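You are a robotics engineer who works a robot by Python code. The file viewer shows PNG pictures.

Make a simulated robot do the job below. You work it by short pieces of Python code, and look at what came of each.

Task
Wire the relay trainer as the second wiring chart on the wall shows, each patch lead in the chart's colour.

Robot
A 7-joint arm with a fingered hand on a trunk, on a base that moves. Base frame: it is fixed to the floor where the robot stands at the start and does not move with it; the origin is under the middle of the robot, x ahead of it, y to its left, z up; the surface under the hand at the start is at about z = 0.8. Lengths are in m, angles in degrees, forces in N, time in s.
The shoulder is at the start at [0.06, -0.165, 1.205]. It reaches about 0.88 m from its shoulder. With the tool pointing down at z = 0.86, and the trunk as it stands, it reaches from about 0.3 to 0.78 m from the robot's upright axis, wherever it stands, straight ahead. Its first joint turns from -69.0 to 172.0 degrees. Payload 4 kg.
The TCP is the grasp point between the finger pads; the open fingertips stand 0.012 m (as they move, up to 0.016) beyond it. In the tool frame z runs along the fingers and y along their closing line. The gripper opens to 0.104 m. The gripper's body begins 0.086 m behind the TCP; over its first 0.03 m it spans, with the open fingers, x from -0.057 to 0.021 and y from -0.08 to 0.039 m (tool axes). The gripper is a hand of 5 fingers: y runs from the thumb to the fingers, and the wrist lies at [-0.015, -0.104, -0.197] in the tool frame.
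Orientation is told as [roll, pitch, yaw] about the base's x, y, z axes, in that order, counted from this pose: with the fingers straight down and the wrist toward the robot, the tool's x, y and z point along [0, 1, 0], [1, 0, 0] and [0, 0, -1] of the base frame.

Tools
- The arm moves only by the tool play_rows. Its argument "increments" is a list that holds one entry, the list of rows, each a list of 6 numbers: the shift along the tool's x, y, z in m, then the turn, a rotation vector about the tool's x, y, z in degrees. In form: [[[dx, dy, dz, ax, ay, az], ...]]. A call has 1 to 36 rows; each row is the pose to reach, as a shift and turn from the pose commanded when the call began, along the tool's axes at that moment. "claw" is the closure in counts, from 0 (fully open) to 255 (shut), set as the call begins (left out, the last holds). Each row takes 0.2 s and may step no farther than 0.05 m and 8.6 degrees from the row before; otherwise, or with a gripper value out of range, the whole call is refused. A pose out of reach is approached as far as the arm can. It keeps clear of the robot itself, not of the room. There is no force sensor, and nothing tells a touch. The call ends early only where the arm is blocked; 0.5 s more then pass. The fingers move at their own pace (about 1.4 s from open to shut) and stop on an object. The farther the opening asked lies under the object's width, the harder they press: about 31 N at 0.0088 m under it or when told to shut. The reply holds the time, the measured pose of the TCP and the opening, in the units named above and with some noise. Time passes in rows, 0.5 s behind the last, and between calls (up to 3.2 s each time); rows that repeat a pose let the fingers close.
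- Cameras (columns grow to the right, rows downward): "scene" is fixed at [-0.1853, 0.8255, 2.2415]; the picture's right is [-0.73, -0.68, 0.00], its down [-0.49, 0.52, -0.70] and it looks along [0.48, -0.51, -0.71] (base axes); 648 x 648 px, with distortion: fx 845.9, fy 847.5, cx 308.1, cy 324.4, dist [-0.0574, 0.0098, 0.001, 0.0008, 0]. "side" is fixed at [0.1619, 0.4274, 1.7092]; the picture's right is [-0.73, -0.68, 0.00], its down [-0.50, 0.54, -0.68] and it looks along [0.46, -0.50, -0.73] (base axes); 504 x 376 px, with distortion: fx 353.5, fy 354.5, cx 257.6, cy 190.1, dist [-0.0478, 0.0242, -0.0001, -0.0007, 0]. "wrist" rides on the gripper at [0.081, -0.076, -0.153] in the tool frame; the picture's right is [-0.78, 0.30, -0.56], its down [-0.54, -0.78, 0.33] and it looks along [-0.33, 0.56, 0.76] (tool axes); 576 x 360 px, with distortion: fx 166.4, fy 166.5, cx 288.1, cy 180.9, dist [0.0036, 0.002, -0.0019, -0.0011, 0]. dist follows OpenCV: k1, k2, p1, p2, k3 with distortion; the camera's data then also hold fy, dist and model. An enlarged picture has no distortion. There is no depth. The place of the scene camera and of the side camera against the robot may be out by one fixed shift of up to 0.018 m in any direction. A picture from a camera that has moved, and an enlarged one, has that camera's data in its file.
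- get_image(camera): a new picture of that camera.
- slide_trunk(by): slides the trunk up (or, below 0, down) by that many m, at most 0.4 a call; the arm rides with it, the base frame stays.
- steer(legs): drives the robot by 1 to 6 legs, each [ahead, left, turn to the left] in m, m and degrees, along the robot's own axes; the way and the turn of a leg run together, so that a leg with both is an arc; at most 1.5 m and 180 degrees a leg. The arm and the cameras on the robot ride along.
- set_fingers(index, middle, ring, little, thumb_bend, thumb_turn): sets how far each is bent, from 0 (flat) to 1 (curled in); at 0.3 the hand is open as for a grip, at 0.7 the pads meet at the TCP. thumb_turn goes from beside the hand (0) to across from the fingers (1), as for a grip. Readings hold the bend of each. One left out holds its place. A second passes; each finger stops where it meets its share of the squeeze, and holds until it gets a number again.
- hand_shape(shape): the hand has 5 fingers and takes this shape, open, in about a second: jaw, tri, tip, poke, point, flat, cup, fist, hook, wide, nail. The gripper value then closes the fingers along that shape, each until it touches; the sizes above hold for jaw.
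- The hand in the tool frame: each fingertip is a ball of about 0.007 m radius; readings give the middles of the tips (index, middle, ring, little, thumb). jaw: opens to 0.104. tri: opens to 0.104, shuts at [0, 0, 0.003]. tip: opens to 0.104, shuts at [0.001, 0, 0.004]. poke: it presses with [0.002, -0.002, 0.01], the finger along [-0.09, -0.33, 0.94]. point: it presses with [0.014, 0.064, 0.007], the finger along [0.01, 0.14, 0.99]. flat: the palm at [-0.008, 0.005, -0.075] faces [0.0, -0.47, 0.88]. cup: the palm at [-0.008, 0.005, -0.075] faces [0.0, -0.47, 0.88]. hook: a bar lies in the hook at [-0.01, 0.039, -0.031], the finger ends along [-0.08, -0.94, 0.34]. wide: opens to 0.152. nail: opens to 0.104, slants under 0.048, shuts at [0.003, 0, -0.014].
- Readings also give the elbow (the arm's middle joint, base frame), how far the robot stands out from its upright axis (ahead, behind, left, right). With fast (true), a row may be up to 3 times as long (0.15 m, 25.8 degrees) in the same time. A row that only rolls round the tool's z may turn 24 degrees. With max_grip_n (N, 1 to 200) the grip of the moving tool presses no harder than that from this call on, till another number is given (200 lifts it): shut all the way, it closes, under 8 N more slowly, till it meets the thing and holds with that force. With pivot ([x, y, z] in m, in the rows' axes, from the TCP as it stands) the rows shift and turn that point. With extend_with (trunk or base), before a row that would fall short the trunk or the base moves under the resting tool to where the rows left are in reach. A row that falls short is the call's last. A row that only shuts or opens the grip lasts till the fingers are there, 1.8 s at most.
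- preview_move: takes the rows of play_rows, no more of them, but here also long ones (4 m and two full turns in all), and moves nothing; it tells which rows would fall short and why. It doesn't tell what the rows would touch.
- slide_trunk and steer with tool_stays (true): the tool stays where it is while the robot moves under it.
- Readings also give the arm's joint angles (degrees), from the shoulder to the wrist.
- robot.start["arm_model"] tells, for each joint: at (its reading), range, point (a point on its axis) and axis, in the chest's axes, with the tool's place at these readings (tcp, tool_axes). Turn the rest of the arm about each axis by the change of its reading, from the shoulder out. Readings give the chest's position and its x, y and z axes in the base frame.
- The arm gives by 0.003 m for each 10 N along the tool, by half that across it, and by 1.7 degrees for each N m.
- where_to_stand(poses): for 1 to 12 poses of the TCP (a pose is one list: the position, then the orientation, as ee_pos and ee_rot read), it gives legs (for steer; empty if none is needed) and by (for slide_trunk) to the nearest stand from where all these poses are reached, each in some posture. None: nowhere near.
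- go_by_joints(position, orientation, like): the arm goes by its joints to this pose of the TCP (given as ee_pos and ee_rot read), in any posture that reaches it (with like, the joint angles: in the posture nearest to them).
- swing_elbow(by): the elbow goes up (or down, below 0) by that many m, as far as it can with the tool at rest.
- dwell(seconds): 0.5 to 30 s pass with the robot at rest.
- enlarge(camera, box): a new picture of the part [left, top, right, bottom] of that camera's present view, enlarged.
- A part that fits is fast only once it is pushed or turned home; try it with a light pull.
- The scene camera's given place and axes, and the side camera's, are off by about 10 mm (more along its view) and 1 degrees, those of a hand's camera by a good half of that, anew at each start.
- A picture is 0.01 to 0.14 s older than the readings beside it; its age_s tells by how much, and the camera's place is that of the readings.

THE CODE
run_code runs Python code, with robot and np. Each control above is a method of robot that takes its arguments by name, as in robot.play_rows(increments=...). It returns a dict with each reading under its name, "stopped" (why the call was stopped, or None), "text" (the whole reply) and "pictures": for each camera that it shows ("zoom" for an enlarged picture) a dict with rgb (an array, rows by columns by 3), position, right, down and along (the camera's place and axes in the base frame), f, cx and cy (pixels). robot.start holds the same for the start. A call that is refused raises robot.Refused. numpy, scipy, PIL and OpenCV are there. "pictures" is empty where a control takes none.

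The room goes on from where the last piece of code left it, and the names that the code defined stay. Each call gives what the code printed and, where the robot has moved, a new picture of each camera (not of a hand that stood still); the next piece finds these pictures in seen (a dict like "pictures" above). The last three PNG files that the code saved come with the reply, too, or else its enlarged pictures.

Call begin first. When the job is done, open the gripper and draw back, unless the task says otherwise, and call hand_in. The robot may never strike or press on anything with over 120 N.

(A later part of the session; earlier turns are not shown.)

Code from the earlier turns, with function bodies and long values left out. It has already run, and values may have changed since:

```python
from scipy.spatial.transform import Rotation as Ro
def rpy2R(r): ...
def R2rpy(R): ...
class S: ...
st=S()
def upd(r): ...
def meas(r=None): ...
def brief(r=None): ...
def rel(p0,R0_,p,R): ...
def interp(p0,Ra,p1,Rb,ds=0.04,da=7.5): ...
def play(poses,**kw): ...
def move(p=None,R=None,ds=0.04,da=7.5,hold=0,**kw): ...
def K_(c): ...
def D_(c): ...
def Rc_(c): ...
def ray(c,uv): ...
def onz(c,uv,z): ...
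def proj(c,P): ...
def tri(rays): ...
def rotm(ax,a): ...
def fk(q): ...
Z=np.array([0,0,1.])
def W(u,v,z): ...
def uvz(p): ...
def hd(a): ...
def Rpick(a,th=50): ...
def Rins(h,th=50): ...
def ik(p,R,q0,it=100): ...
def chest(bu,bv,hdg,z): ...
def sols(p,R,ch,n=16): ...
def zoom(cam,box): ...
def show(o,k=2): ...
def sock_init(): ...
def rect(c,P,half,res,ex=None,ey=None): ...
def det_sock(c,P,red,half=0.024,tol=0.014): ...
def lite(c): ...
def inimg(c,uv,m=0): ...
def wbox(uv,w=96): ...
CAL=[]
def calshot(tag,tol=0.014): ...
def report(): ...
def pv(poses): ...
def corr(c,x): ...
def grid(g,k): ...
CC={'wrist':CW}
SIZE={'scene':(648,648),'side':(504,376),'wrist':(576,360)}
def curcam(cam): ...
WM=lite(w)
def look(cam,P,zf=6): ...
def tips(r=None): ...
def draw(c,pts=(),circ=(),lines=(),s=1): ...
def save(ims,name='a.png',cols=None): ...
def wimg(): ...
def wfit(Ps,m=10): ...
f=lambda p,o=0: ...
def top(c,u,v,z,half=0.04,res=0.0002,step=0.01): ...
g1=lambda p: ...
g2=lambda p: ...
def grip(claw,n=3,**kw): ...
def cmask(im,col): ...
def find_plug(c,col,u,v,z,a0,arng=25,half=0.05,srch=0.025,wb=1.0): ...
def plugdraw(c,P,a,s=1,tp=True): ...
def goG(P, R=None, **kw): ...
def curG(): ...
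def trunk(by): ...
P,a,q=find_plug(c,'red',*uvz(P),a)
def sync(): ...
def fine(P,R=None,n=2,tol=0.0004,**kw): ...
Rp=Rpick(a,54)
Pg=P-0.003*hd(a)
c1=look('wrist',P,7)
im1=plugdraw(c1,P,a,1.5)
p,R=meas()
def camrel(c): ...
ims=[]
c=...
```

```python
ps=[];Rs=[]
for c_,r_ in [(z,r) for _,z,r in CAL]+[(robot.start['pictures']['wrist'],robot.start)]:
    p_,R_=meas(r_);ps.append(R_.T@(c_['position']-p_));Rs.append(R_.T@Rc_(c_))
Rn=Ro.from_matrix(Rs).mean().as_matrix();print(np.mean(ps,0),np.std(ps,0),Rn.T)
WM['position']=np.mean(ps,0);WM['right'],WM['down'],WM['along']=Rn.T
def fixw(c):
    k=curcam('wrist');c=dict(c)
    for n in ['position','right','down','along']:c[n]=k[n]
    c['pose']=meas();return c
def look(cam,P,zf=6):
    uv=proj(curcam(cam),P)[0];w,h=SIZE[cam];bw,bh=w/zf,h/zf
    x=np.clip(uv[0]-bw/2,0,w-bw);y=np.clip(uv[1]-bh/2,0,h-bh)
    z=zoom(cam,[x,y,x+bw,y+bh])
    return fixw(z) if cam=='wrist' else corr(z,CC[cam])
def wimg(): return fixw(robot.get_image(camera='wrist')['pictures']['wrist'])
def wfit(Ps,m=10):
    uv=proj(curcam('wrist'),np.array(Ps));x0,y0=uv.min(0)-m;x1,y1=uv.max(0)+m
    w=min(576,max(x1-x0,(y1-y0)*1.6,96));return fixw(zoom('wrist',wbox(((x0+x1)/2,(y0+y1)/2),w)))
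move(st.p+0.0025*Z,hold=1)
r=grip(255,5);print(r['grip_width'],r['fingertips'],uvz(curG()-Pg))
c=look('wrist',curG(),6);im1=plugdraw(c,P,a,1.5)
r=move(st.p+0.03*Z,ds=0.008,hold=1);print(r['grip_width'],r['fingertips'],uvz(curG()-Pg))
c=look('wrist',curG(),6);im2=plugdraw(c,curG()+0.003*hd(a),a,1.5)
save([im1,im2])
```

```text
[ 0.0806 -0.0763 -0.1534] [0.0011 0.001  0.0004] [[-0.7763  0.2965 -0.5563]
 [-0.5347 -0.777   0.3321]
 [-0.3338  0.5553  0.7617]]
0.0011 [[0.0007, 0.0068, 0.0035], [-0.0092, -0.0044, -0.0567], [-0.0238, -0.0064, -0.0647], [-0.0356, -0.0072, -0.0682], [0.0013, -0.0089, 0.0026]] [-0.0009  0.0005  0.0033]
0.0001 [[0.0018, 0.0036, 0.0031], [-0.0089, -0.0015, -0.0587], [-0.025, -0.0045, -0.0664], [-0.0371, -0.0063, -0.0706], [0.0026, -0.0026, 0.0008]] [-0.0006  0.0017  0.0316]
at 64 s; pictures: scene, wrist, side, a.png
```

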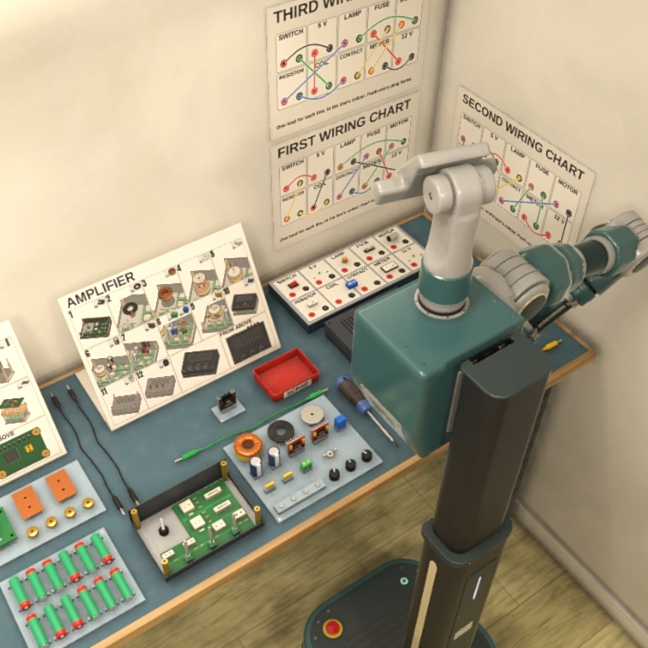

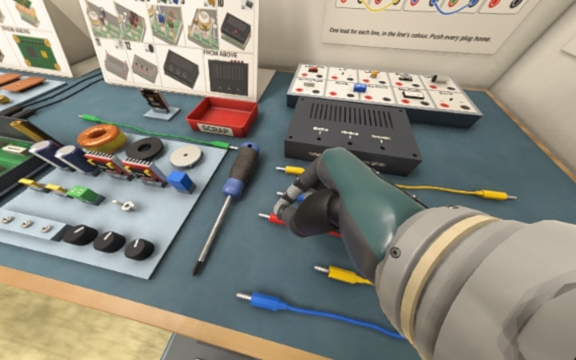

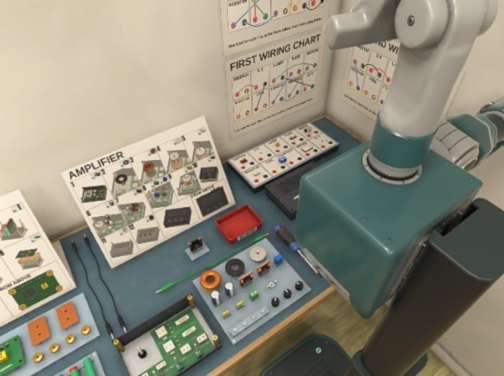

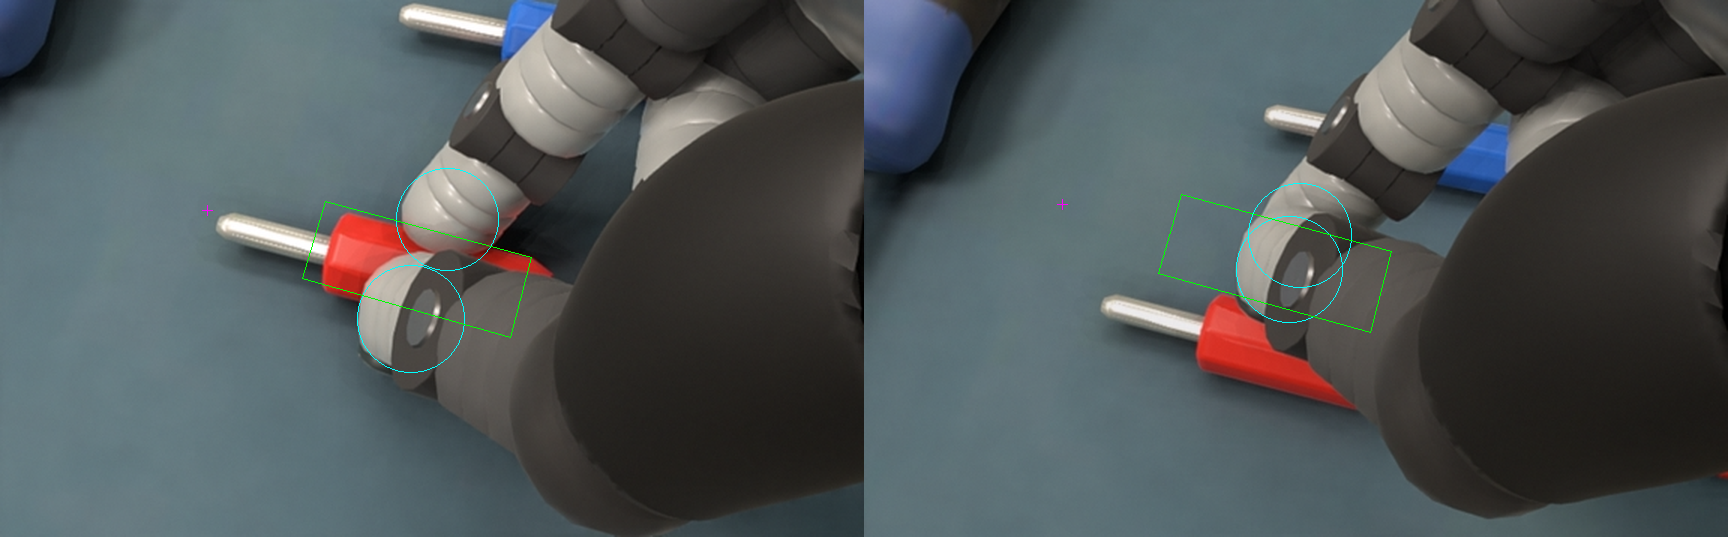

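```python
grip(195,max_grip_n=200)
VS=[]
for du,dv,dz in [(0,-0.04,0.03),(0.06,-0.07,0.06),(-0.02,-0.13,0.04),(0.06,-0.01,0.07)]:
    goG(P+W(du,dv,dz),Rpick(95,54),hold=2)
    c=look('wrist',P+0.01*hd(a),6);VS.append(c)
    out=[]
    for z in [0.798,0.808]:
        P_,a_,q_=find_plug(c,'red',*uvz(P)[:2],z,a,10);out.append(P_)
    d=out[0]-out[1];c['ray']=(out[1],d/np.linalg.norm(d));print(uvz(np.array(out)),a_,q_)
print(uvz(tri([c['ray'] for c in VS])[0]),tri([c['ray'] for c in VS])[1])
save([plugdraw(c,P,a) for c in VS],cols=2)
```

```text
[[ 0.4764 -0.0514  0.798 ]
 [ 0.4726 -0.0559  0.808 ]] 87.0 1.0131695
[[ 0.4726 -0.0529  0.798 ]
 [ 0.4719 -0.0581  0.808 ]] 87.5 1.1302974
[[ 0.4756 -0.0481  0.798 ]
 [ 0.4706 -0.0569  0.808 ]] 86.5 0.92989236
[[ 0.4724 -0.0556  0.798 ]
 [ 0.4716 -0.0581  0.808 ]] 87.5 1.1414244
[ 0.4715 -0.0575  0.8085] [0.0014400984310484312, 0.0008572679112294835, 0.0011226347773678129, 0.0007487360623784628]
at 73 s; pictures: scene, wrist, side, a.png
```

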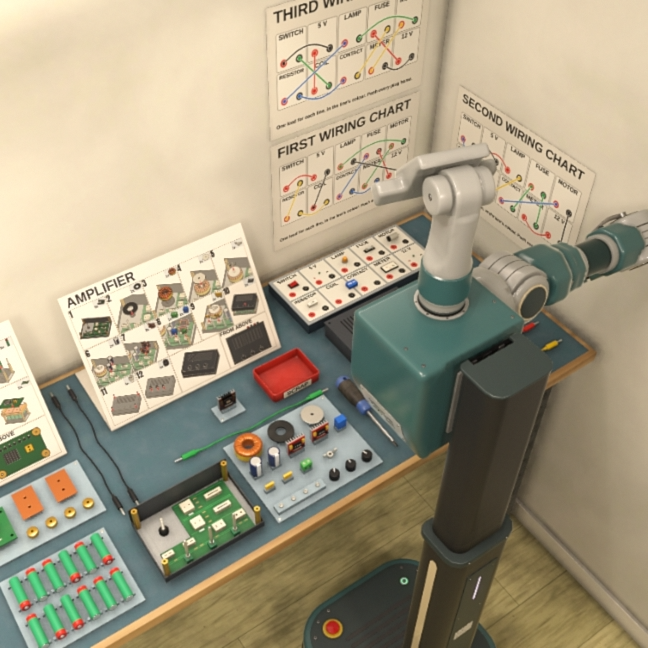

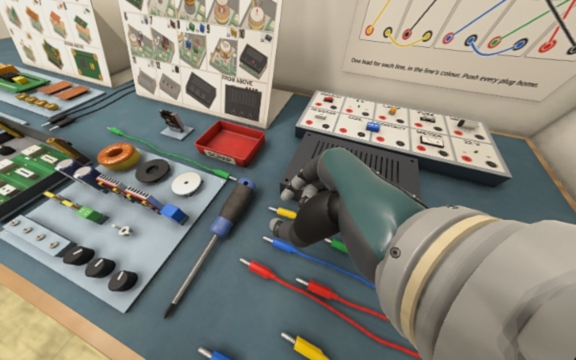

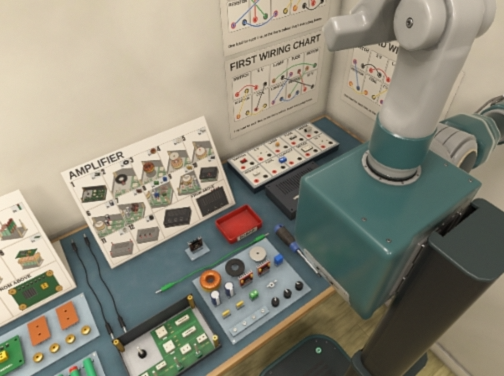

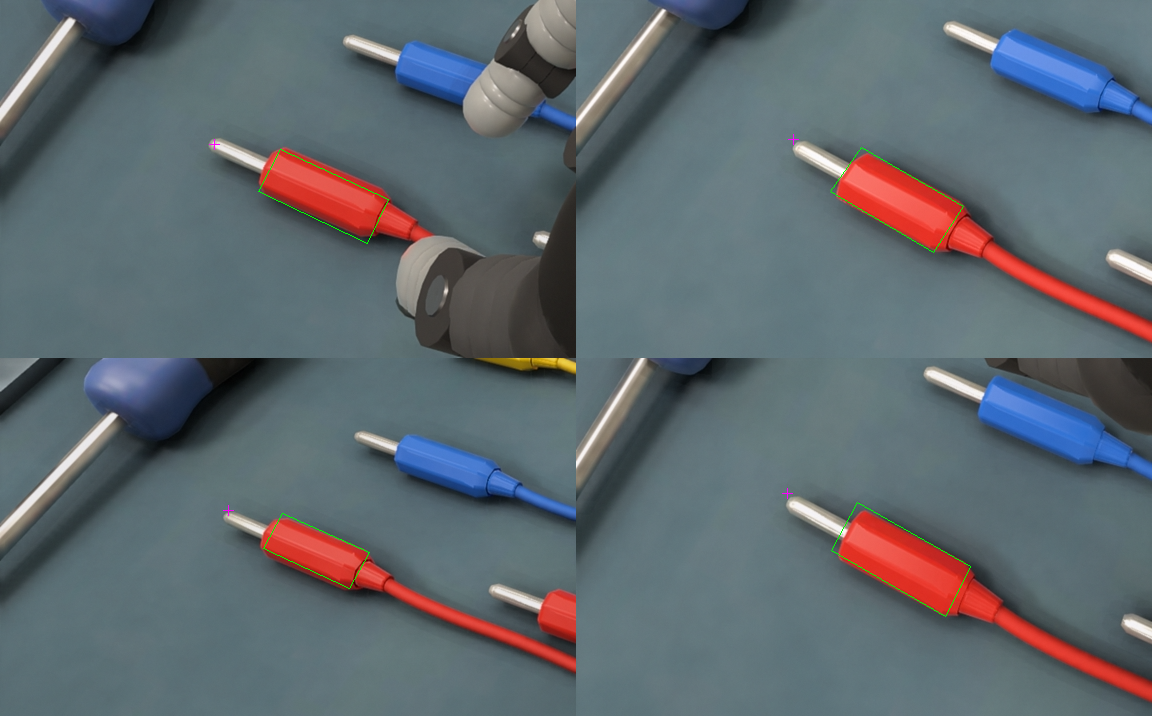

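```python
P=W(0.472,-0.057,0.8068);a=87
Rp=Rpick(a,54);Pg=P-0.003*hd(a)
goG(Pg+0.025*Z,Rp);fine(Pg+0.010*Z,Rp,n=1)
c=look('wrist',P,6);P_,a_,q_=find_plug(c,'red',*uvz(P),a,6);print(uvz(P_),a_,q_,uvz(curG()))
d=(P_-0.003*hd(a)+0.001*Z)-curG();r=move(st.p+d,ds=0.004,hold=1);print(uvz(curG()),r['fingertips'])
ims=[plugdraw(look('wrist',P,7),P_,a_,1.4)]
r=grip(255,6,max_grip_n=5);print(r['grip_width'],r['fingertips'],uvz(curG()))
ims.append(plugdraw(look('wrist',P,7),P_,a_,1.4))
r=move(st.p+0.016*Z,ds=0.004,hold=1);print(r['grip_width'],r['fingertips'],uvz(curG()))
ims.append(plugdraw(look('wrist',curG(),7),curG()+0.003*hd(a),a,1.4))
save(ims,cols=2)
```

```text
[ 0.4726 -0.0581  0.8068] 87.5 1.0245842 [ 0.4722 -0.0603  0.8155]
[ 0.4704 -0.0609  0.809 ] [[0.0005, 0.0195, 0.0041], [-0.0079, -0.0043, -0.0466], [-0.0246, -0.0071, -0.055], [-0.0365, -0.0078, -0.0619], [0.0001, -0.0197, 0.0034]]
0.0011 [[0.0004, 0.0096, 0.0056], [-0.0073, -0.0037, -0.0519], [-0.0253, -0.0081, -0.0593], [-0.0362, -0.007, -0.0667], [0.0014, -0.0115, 0.0028]] [ 0.4714 -0.0612  0.8089]
0.0 [[0.0015, 0.001, 0.0041], [-0.0084, -0.0035, -0.0557], [-0.0255, -0.0048, -0.0633], [-0.037, -0.007, -0.0682], [0.0009, -0.0066, 0.0031]] [ 0.4694 -0.0606  0.822 ]
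at 79 s; pictures: scene, wrist, side, a.png
```

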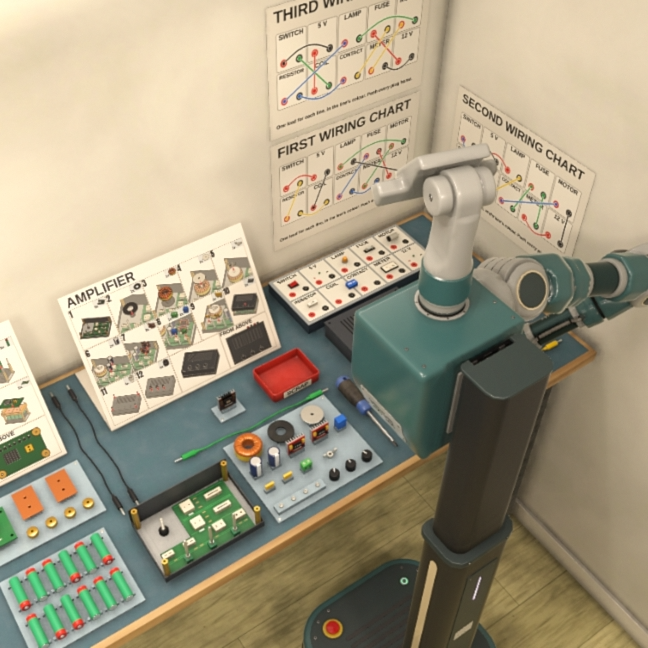

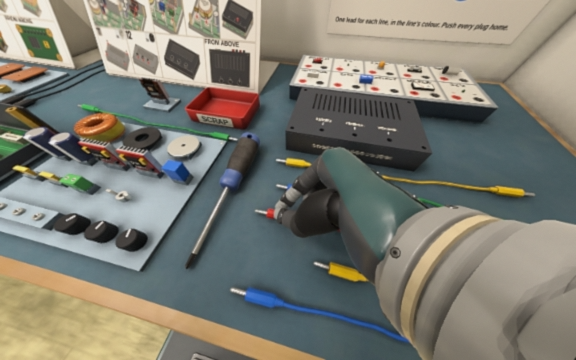

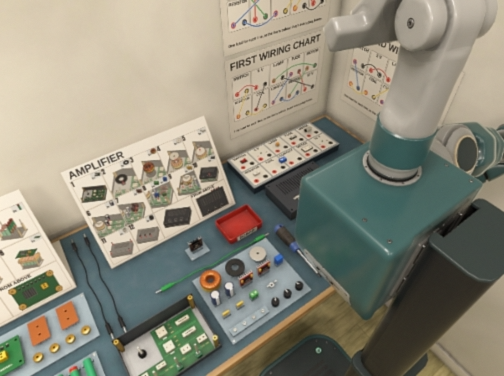

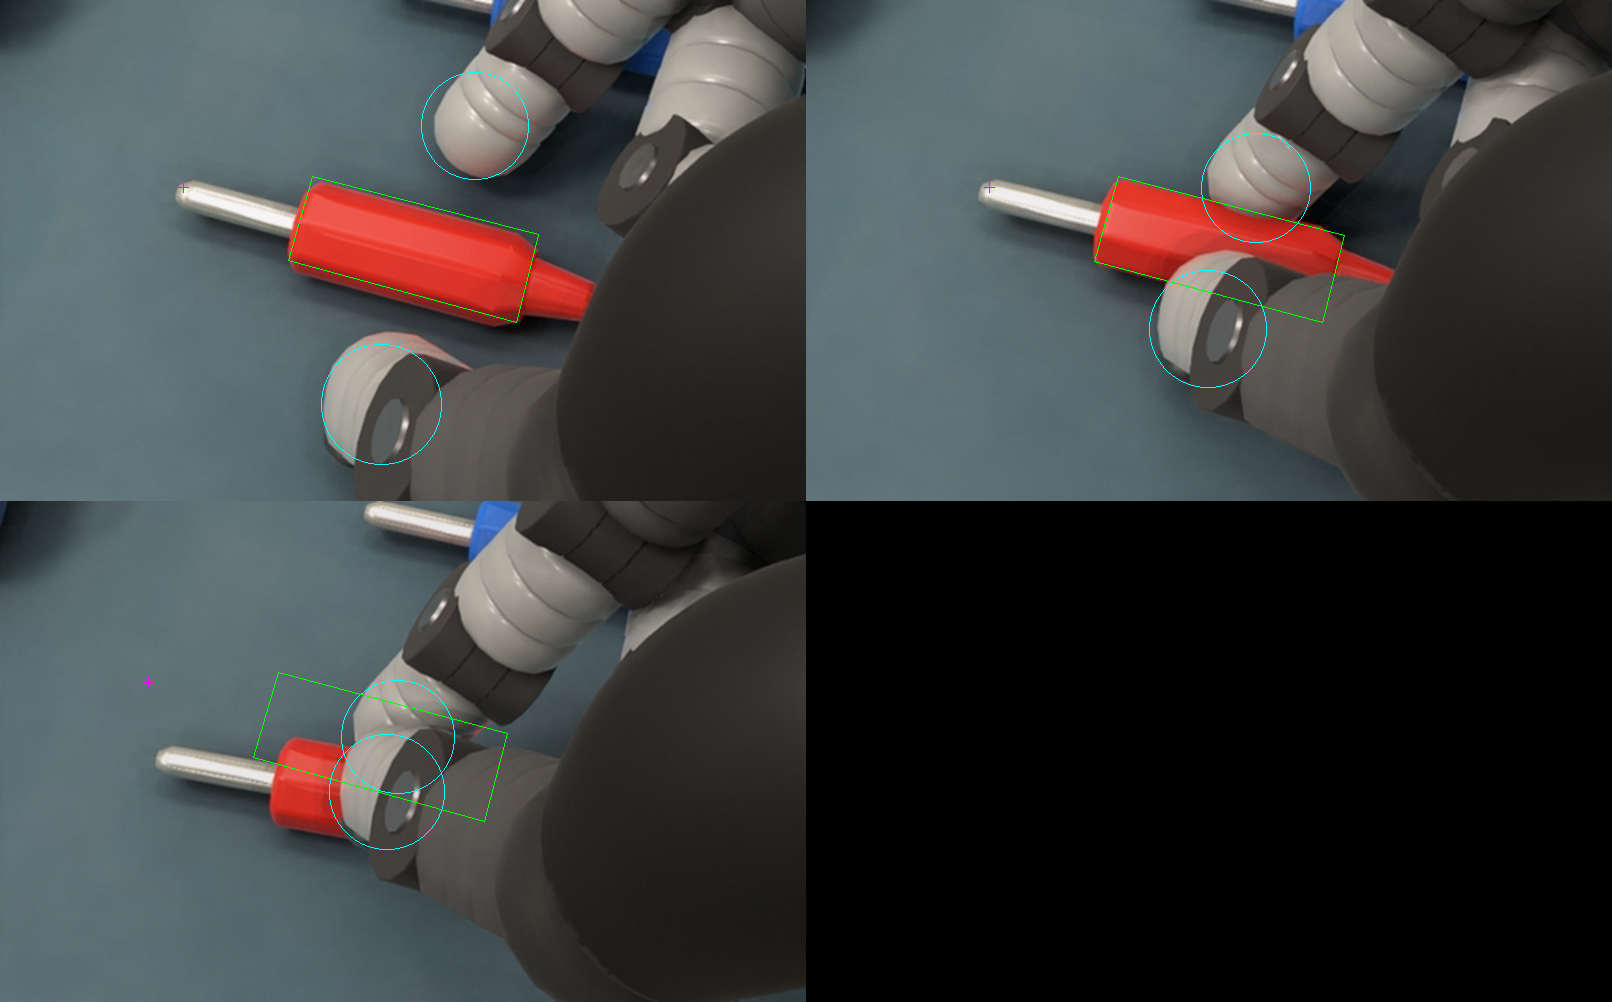

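```python
grip(215,max_grip_n=200)
move(st.p+0.03*Z)
def probe(u,v,R,z0,z1,dz=0.002):
    goG(W(u,v,z0+0.03),R);fine(W(u,v,z0),R,n=1)
    z=z0;zs=[]
    while z>z1:
        z-=dz;r=goG(W(u,v,z),hold=1);g=uvz(curG());T=uvz(tips())
        print(round(z,4),g,'tips z',T[[0,4],2]);zs.append(g[2])
        if len(zs)>2 and zs[-3]-zs[-1]<0.4*dz*2: break
    move(st.p+0.02*Z)
probe(0.44,-0.045,Rpick(90,85),0.818,0.798)
report()
```

```text
0.816 [ 0.4408 -0.0451  0.8153] tips z [0.8148 0.8167]
0.814 [ 0.4408 -0.0443  0.8139] tips z [0.8134 0.8153]
0.812 [ 0.4412 -0.0445  0.8127] tips z [0.8122 0.8141]
0.81 [ 0.441  -0.0425  0.8121] tips z [0.8116 0.8135]
0.808 [ 0.4402 -0.0435  0.8081] tips z [0.8076 0.8095]
0.806 [ 0.4406 -0.0421  0.8083] tips z [0.8087 0.8097]
0.804 [ 0.4408 -0.0421  0.8082] tips z [0.8086 0.8096]
uvz [ 0.441  -0.0437  0.8294] cam [0.3649 0.0235 0.9889] wrist [ 0.3366 -0.0759  1.0241] elbow [ 0.2193 -0.3607  1.1017] q [-23.3, 60.0, -50.7, 141.4, -24.8, -65.2, 82.1] w 0.0167
at 88 s; pictures: scene, wrist, side
```

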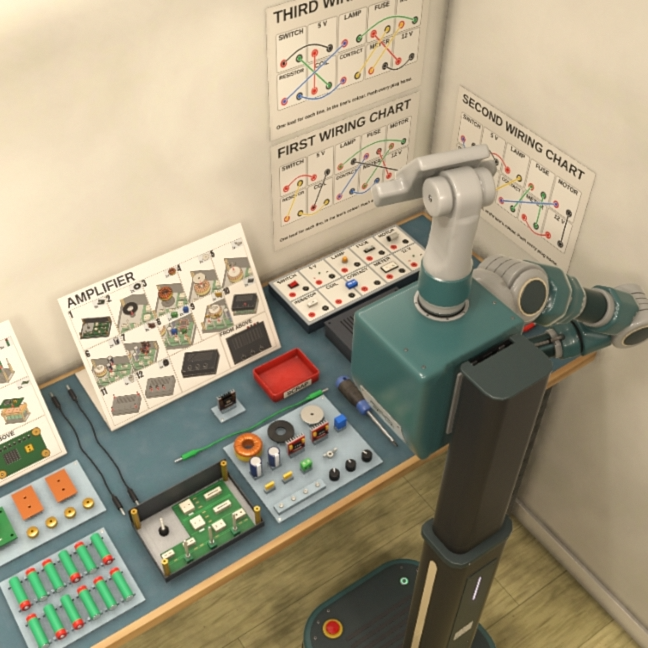

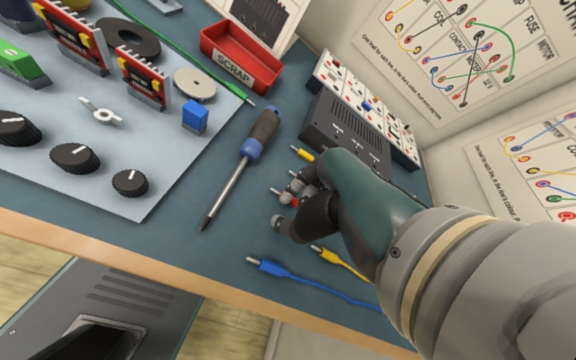

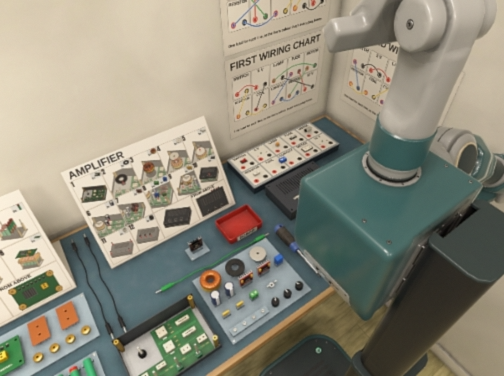

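```python
ZT=0.800
upd(robot.hand_shape(shape='nail'));r=grip(200);print(r['grip_width'],r['fingertips'])
GP=np.array([0.002,-0.0003,-0.014])
P=W(0.472,-0.057,ZT+0.0055);a=87
Rp=Rpick(a,85)
goG(P-0.035*hd(a)+0.03*Z,Rp,hold=1)
c=look('wrist',P,6);P,a,q=find_plug(c,'red',*uvz(P),a,12);print(uvz(P),a,q)
ims=[plugdraw(c,P,a,1.4)]
Rp=Rpick(a,85);Pg=P-0.002*hd(a)
goG(Pg+0.025*Z,Rp);fine(Pg+0.010*Z,Rp,n=1)
for dz in [0.005,0.003,0.001]:
    r=goG(Pg+dz*Z,hold=1);print(dz,uvz(curG()-Pg),uvz(tips())[[0,4],2])
ims.append(plugdraw(look('wrist',P,7),P,a,1.4))
r=grip(255,6,max_grip_n=5);print(r['grip_width'],r['fingertips'],uvz(curG()))
ims.append(plugdraw(look('wrist',P,7),P,a,1.4))
r=move(st.p+0.016*Z,ds=0.008,hold=1);print(r['grip_width'],r['fingertips'],uvz(curG()))
ims.append(plugdraw(look('wrist',curG(),7),curG()+0.002*hd(a),a,1.4))
save(ims,cols=2)
```

```text
0.0223 [[0.003, 0.0186, -0.0137], [-0.009, -0.0043, -0.047], [-0.0251, -0.007, -0.0557], [-0.0363, -0.0081, -0.0624], [0.0035, -0.0188, -0.0156]]
[ 0.4699 -0.0569  0.8055] 89.5 1.0168059
0.005 [-0.0011 -0.0016  0.005 ] [0.8104 0.8122]
0.003 [-0.0005 -0.0037  0.0015] [0.8064 0.8087]
0.001 [ 0.0008 -0.0022  0.0015] [0.8074 0.8086]
0.0071 [[0.0042, 0.0091, -0.0138], [-0.0079, -0.0049, -0.0567], [-0.0259, -0.0058, -0.0629], [-0.0358, -0.0064, -0.0678], [0.0018, -0.0129, -0.0144]] [ 0.4705 -0.0614  0.8066]
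0.0061 [[0.004, 0.0089, -0.0133], [-0.0082, -0.0025, -0.0568], [-0.0259, -0.0058, -0.0629], [-0.036, -0.0053, -0.0693], [0.0018, -0.0117, -0.0148]] [ 0.4685 -0.061   0.8202]
at 99 s; pictures: scene, wrist, side, a.png
```

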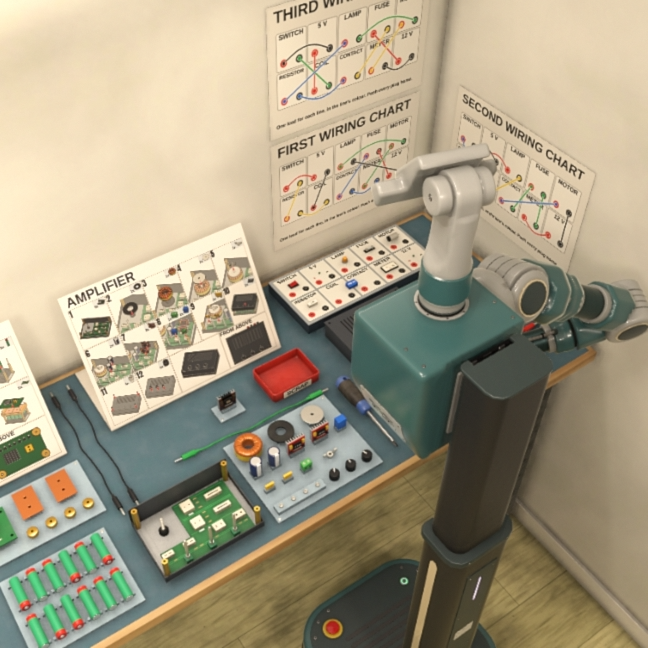

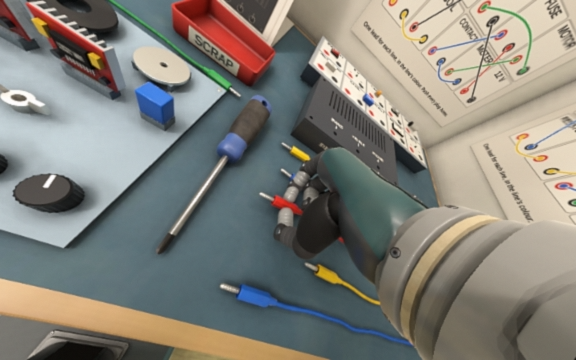

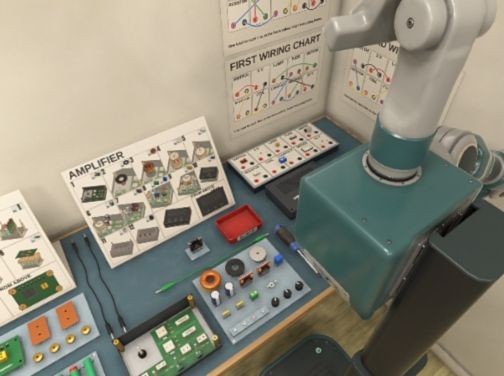

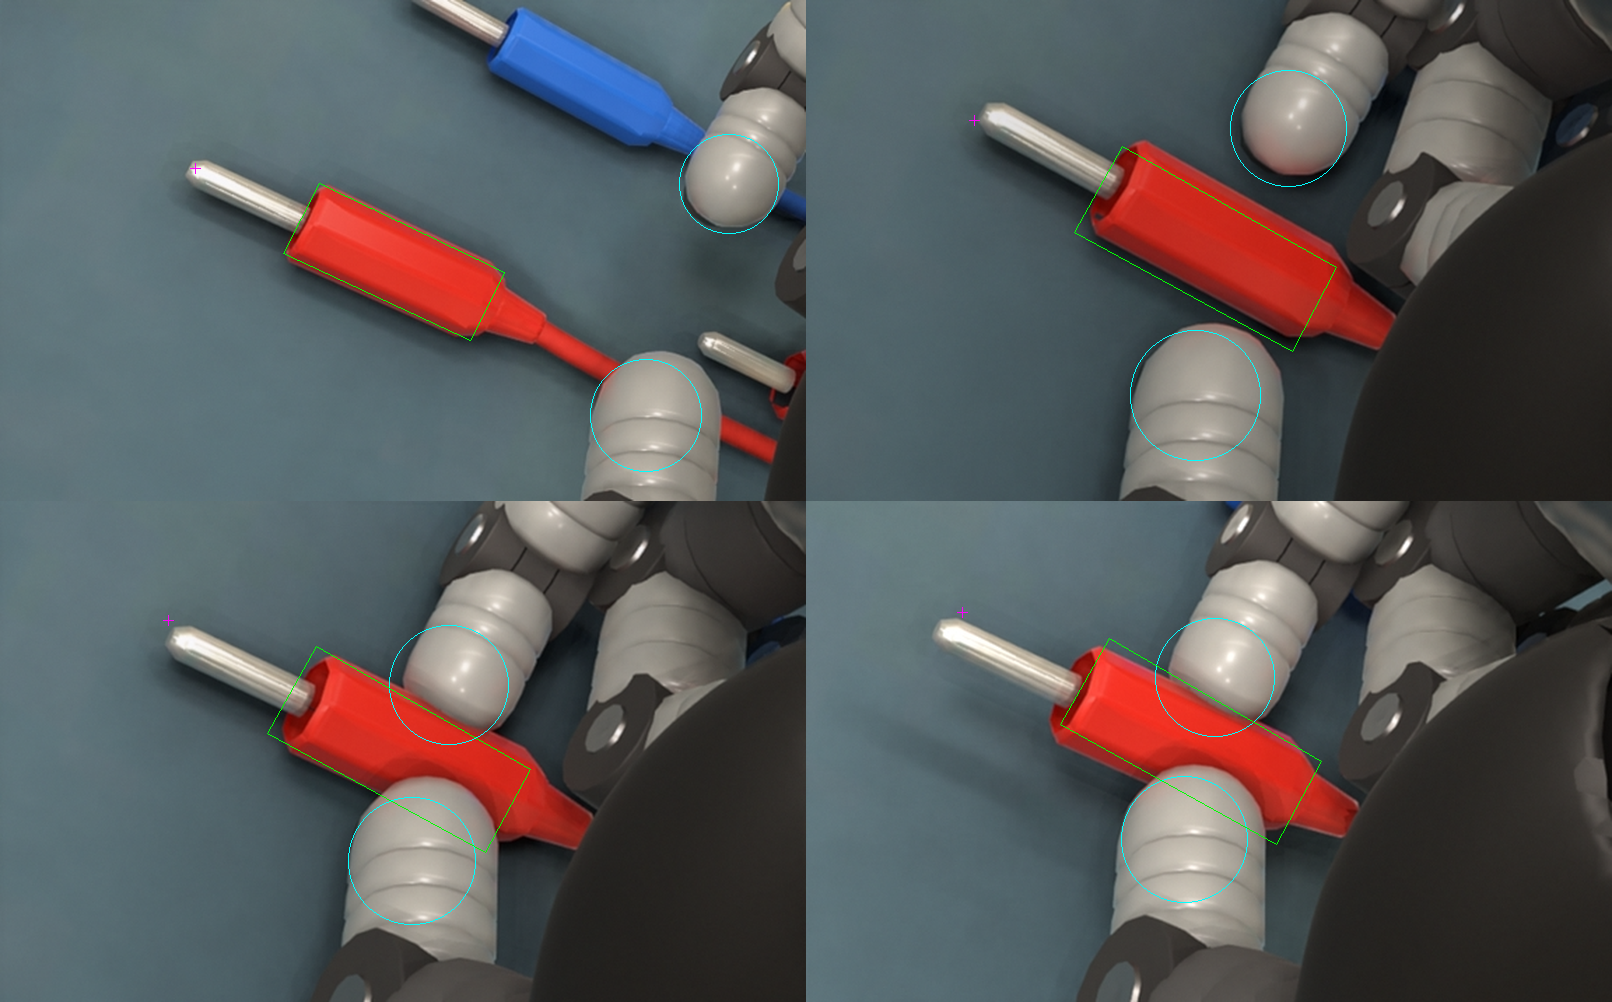

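```python
ims=[]
for F in [9,14,20,28]:
    r=grip(255,4,max_grip_n=F);print(F,r['grip_width'],r['fingertips'][0],r['fingertips'][4],r['bend'])
    ims.append(plugdraw(look('wrist',curG(),8),curG()+0.002*hd(a),a,1.0))
    if r['grip_width']<0.002:break
save(ims,cols=2)
```

```text
9 0.0051 [0.0045, 0.0085, -0.0128] [0.003, -0.0119, -0.0148] [0.75, 1.0, 1.0, 1.0, 0.5, 1.0]
14 0.0052 [0.0043, 0.008, -0.014] [0.003, -0.0119, -0.0148] [0.75, 1.0, 1.0, 1.0, 0.5, 1.0]
20 0.0047 [0.0043, 0.008, -0.014] [0.003, -0.0119, -0.0148] [0.75, 1.0, 1.0, 1.0, 0.5, 1.0]
28 0.0044 [0.0043, 0.008, -0.014] [0.0021, -0.0103, -0.0154] [0.75, 1.0, 1.0, 1.0, 0.5, 1.0]
at 103 s; pictures: scene, wrist, side, a.png
```

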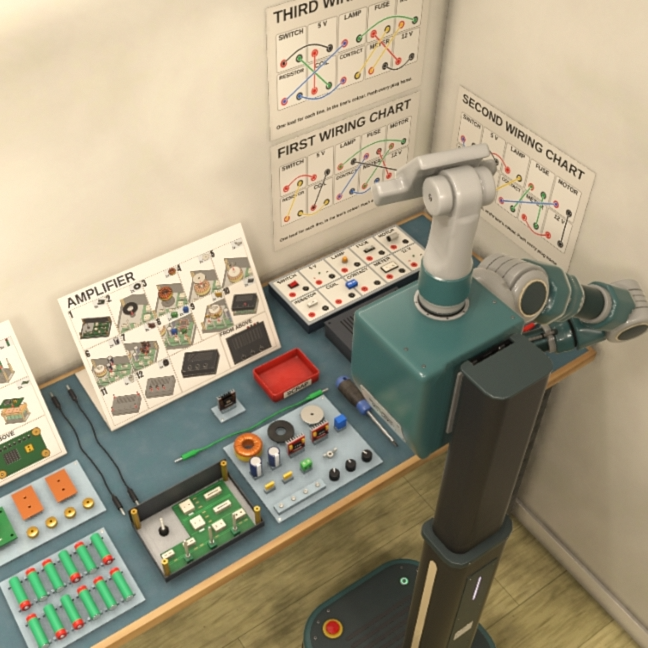

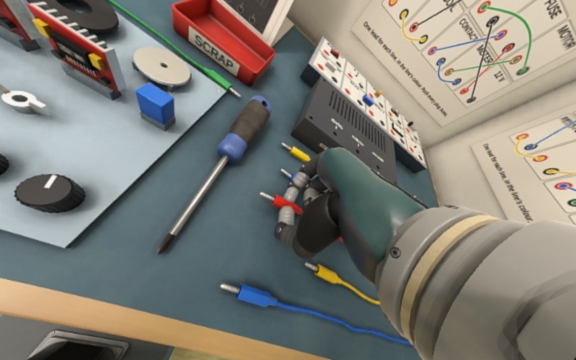

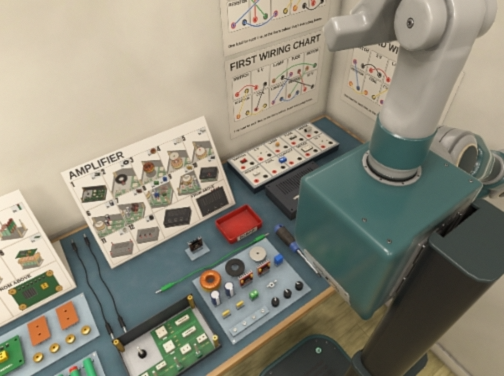

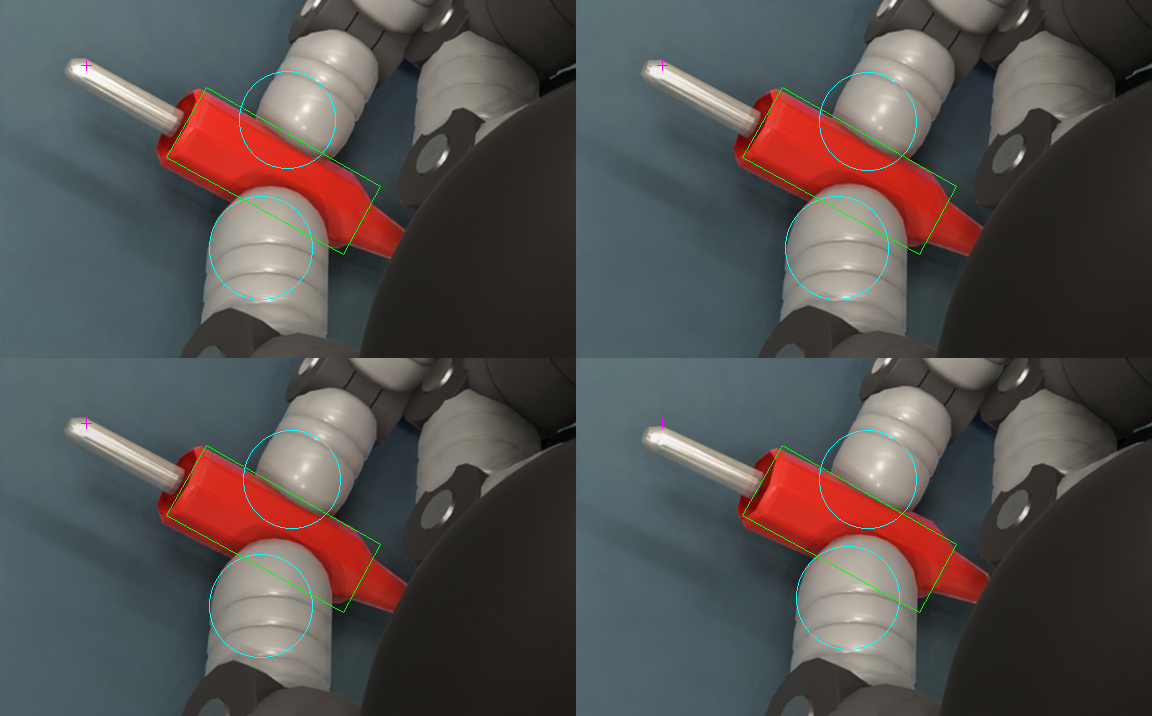

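```python
grip(255,1,max_grip_n=15)
def path(wps,ds=0.03,da=7.0):
    out=[];p,R=st.p,st.R
    for P_,R_ in wps:
        R_=R if R_ is None else R_;q_=P_-R_@GP
        out+=interp(p,R,q_,R_,ds,da);p,R=q_,R_
    return out
pp=path([(W(0.48,-0.09,0.88),None),(W(0.53,-0.2,1.0),Rpick(90,80)),(W(0.6,-0.25,1.12),Rpick(90,75)),(W(0.72,-0.15,1.15),Rpick(90,75))])
print(pv(pp))
r=play(pp+[pp[-1]]*3);report()
save([draw(look('scene',W(0.72,-0.17,1.02),3)),draw(look('side',W(0.72,-0.17,1.02),1.8),s=1.5)])
```

```text
would fall short: row 3, 4, 5, 6, 7, 8, 9, 10, 11, 12, 13, 14, 15, 16, 17, 18 (row 3: joint 4 at its end (1 is at the shoulder); short by 0.006 m and 0.0 degrees; another posture of the arm reaches the last pose; with extend_with the robot looks for a place from which the rows are in reach)
fingertips at the last pose, as now bent (base frame): [[0.681, -0.297, 1.15], [0.666, -0.318, 1.191], [0.659, -0.335, 1.193], [0.656, -0.347, 1.194], [0.662, -0.295, 1.152]]
uvz [ 0.4782 -0.0924  0.8604] cam [ 0.4022 -0.0238  1.0194] wrist [ 0.3737 -0.1229  1.0553] elbow [ 0.2529 -0.3936  1.1649] q [-20.4, 72.9, -43.0, 144.0, -12.5, -60.5, 85.9] w 0.0043
at 104 s; pictures: scene, wrist, side, a.png
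```

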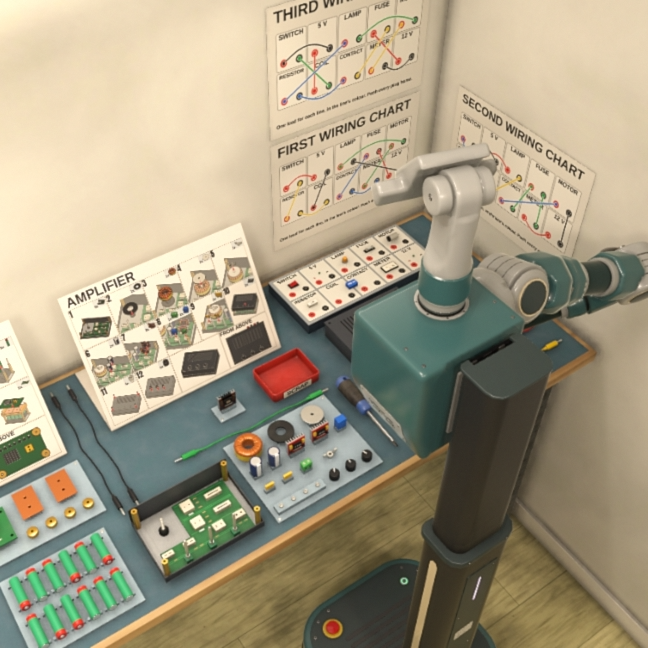

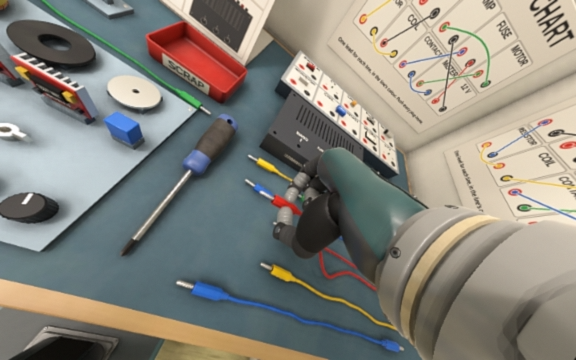

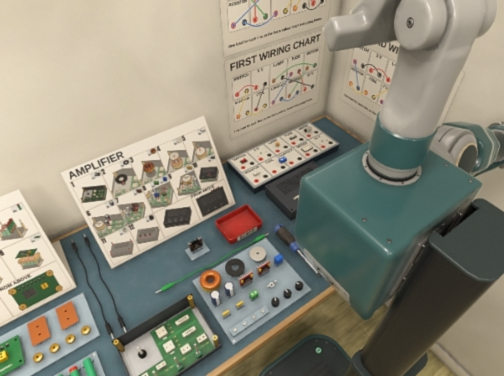

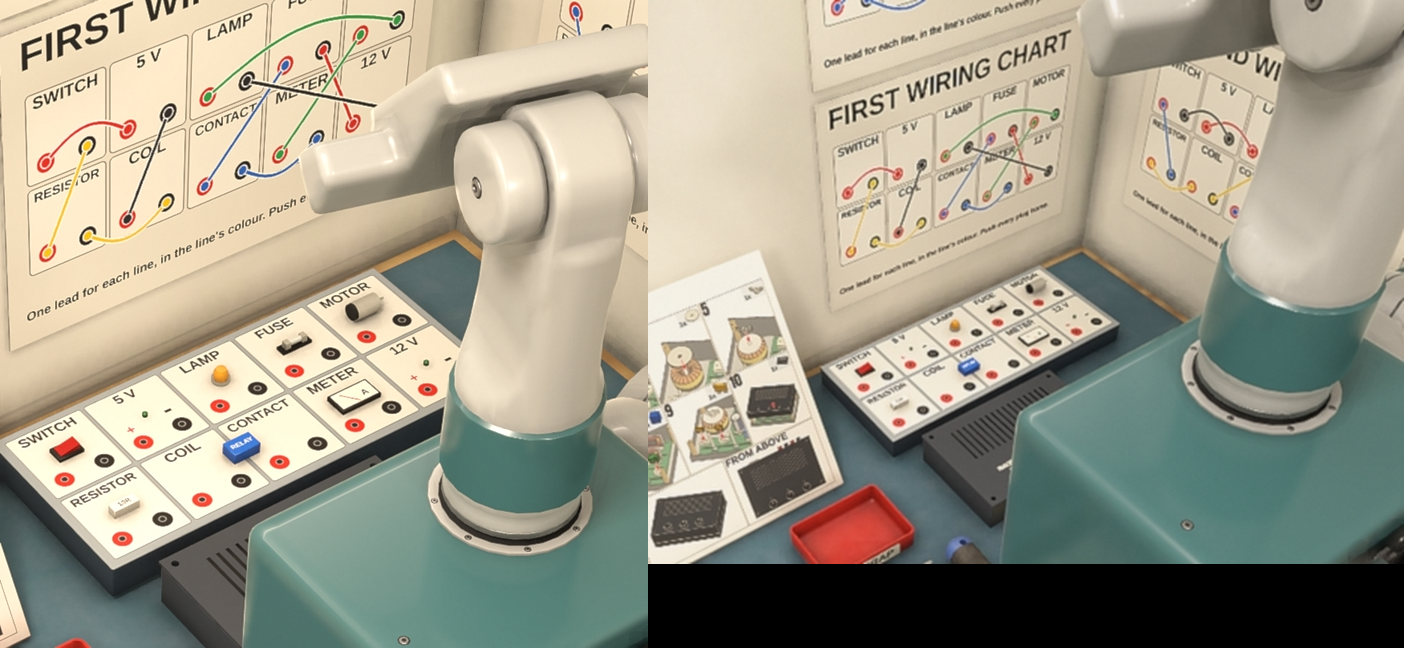

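```python
print(st.last['text'][-600:])
class Short(Exception): pass
def play(poses,check=True,**kw):
    r=None
    while poses:
        ch,poses=poses[:36],poses[36:]
        rows=[rel(st.p,st.R,p,R) for p,R in ch]
        r=upd(robot.play_rows(increments=[rows],**kw))
        p,R=meas(r);st.p,st.R=ch[-1]
        ea=np.degrees(np.linalg.norm(Ro.from_matrix(R.T@st.R).as_rotvec()))
        if r.get('stopped') or (check and (np.linalg.norm(p-st.p)>0.012 or ea>4)) or 'short' in r['text']:
            print('SHORT',r['stopped'],np.linalg.norm(p-st.p),ea,r['text'][:200],'...',r['text'][-350:]);st.p,st.R=p,R
            raise Short()
    return r
def run(wps,ds=0.03,da=7.0,hold=1,**kw):
    pp=path(wps,ds,da)
    for i in range(0,len(pp),36):
        ch=pp[i:i+36];t=pv(ch)
        if not t.startswith('every row'): print(t);raise Short()
        if i+36>=len(pp): ch=ch+[ch[-1]]*hold
        r=play(ch,**kw)
    return r
def base(u=None,v=None,hdg=0,stay=True):
    x,y,h=st.last['robot x, y, heading'];cur=uvz([x,y,0]);u=cur[0] if u is None else u;v=cur[1] if v is None else v
    d=W(u,v,0)-np.array([x,y,0]);hr=np.radians(h);dt=hdg-12-h
    legs=[[float(d[0]*np.cos(hr)+d[1]*np.sin(hr)),float(-d[0]*np.sin(hr)+d[1]*np.cos(hr)),0.]]
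    if abs(dt)>1.5: legs.append([0,0,float(dt)])
    r=upd(robot.steer(legs=legs,tool_stays=stay));sync()
    x,y,h=r['robot x, y, heading'];print('base',uvz([x,y,0])[:2],round(h+12,1),r['stopped'],'chest z',r['chest position'][2])
    return r
sync();base(0.08,0.09);report()
run([(W(0.53,-0.2,1.0),Rpick(90,80)),(W(0.6,-0.25,1.12),Rpick(90,75)),(W(0.68,-0.15,1.15),Rpick(90,75))],hold=5);report()
save([draw(look('scene',W(0.68,-0.17,1.02),3)),draw(look('side',W(0.68,-0.17,1.02),1.8),s=1.5)])
```

```text
3, -0.0065, -0.0695], [0.0036, -0.0121, -0.015]]
joint angles: [-20.4, 72.9, -43.0, 144.0, -12.5, -60.5, 85.9]
elbow: [0.1655, -0.4376, 1.1649]
out of reach, approached as far as the arm can: row 3 (row 3: joint 4 at its end (1 is at the shoulder); short by 0.005 m and 0.0 degrees)
joints allow a turn about the tool's z of: [0.0, -40.0]
trunk travel left (down, up): [-0.771, 0.139]
robot x, y, heading: [0.2352, 0.0433, -12.2]
stands out: [0.311, 0.24, 0.24, 0.561]
chest position: [0.2349, 0.0379, 1.276]
chest axes: [[0.9778, -0.2095, -0.0005], [0.2095, 0.9778, 0.0032], [-0.0002, -0.0033, 1.0]]
base [0.0766 0.0887] -0.1 None chest z 1.2755
uvz [ 0.4789 -0.0918  0.8603] cam [ 0.4033 -0.0231  1.0194] wrist [ 0.3746 -0.1222  1.0554] elbow [ 0.173  -0.367   1.0983] q [6.2, 60.2, -42.2, 128.3, 14.9, -61.7, 64.4] w 0.0043
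uvz [ 0.6806 -0.1484  1.137 ] cam [ 0.6038 -0.11    1.3054] wrist [ 0.5755 -0.214   1.3227] elbow [ 0.3246 -0.3391  1.1679] q [55.8, 52.4, -32.5, 99.5, 63.7, -81.6, 35.0] w 0.0044
at 113 s; pictures: scene, wrist, side, a.png
```

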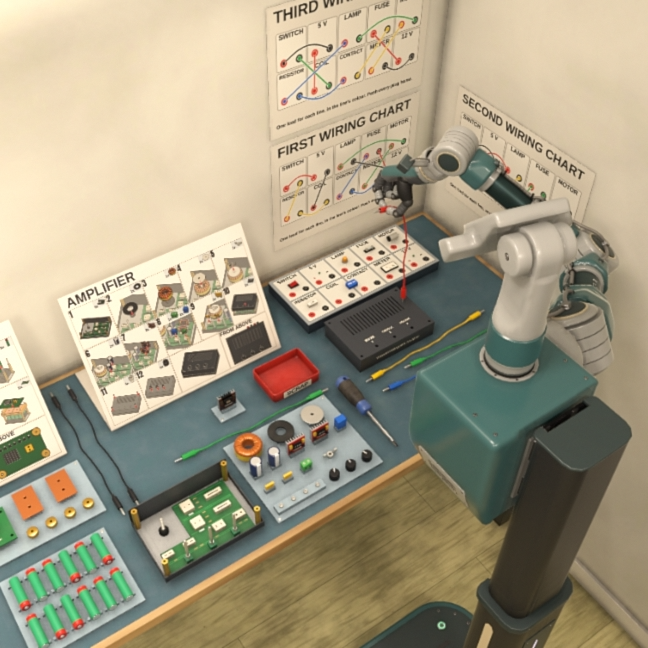

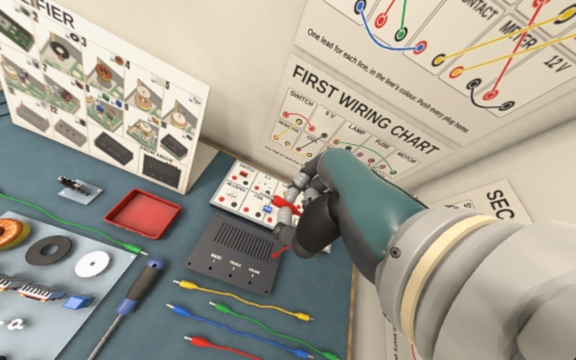

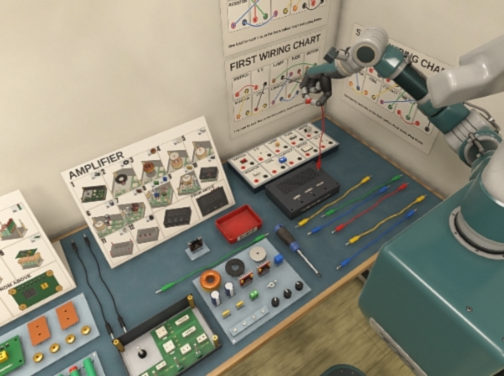

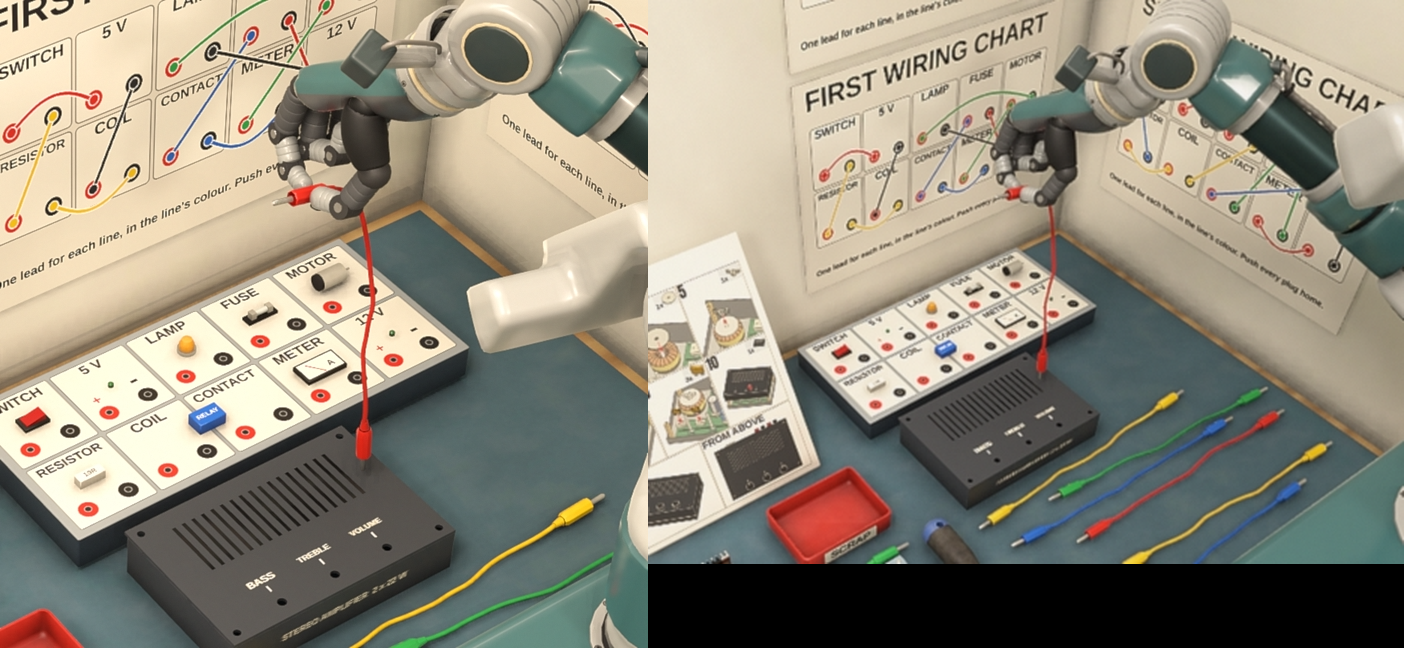

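```python
Rq=Rpick(90,80)
run([(W(0.66,-0.1,1.165),Rq),(W(0.625,-0.005,1.165),Rq)],ds=0.012,hold=10)
ims=[draw(look('scene',W(0.64,-0.08,0.9),4))]
run([(W(0.625,-0.01,1.145),Rq),(W(0.625,-0.05,1.125),Rq),(W(0.625,-0.1,1.07),Rq)],ds=0.012)
ims.append(draw(look('scene',W(0.64,-0.1,0.9),4)))
run([(W(0.64,-0.14,1.0),Rq),(W(0.685,-0.125,0.93),Rq),(W(0.695,-0.075,0.87),Rq)],ds=0.012)
ims.append(draw(look('scene',W(0.66,-0.12,0.86),4)));report()
save(ims)
```

```text
uvz [ 0.6939 -0.077   0.8532] cam [ 0.6175 -0.0238  1.0178] wrist [ 0.589  -0.126   1.0442] elbow [ 0.3055 -0.2803  1.0614] q [35.5, 38.8, -46.5, 87.3, 35.6, -54.1, 40.6] w 0.0048
at 128 s; pictures: scene, wrist, side, a.png
```

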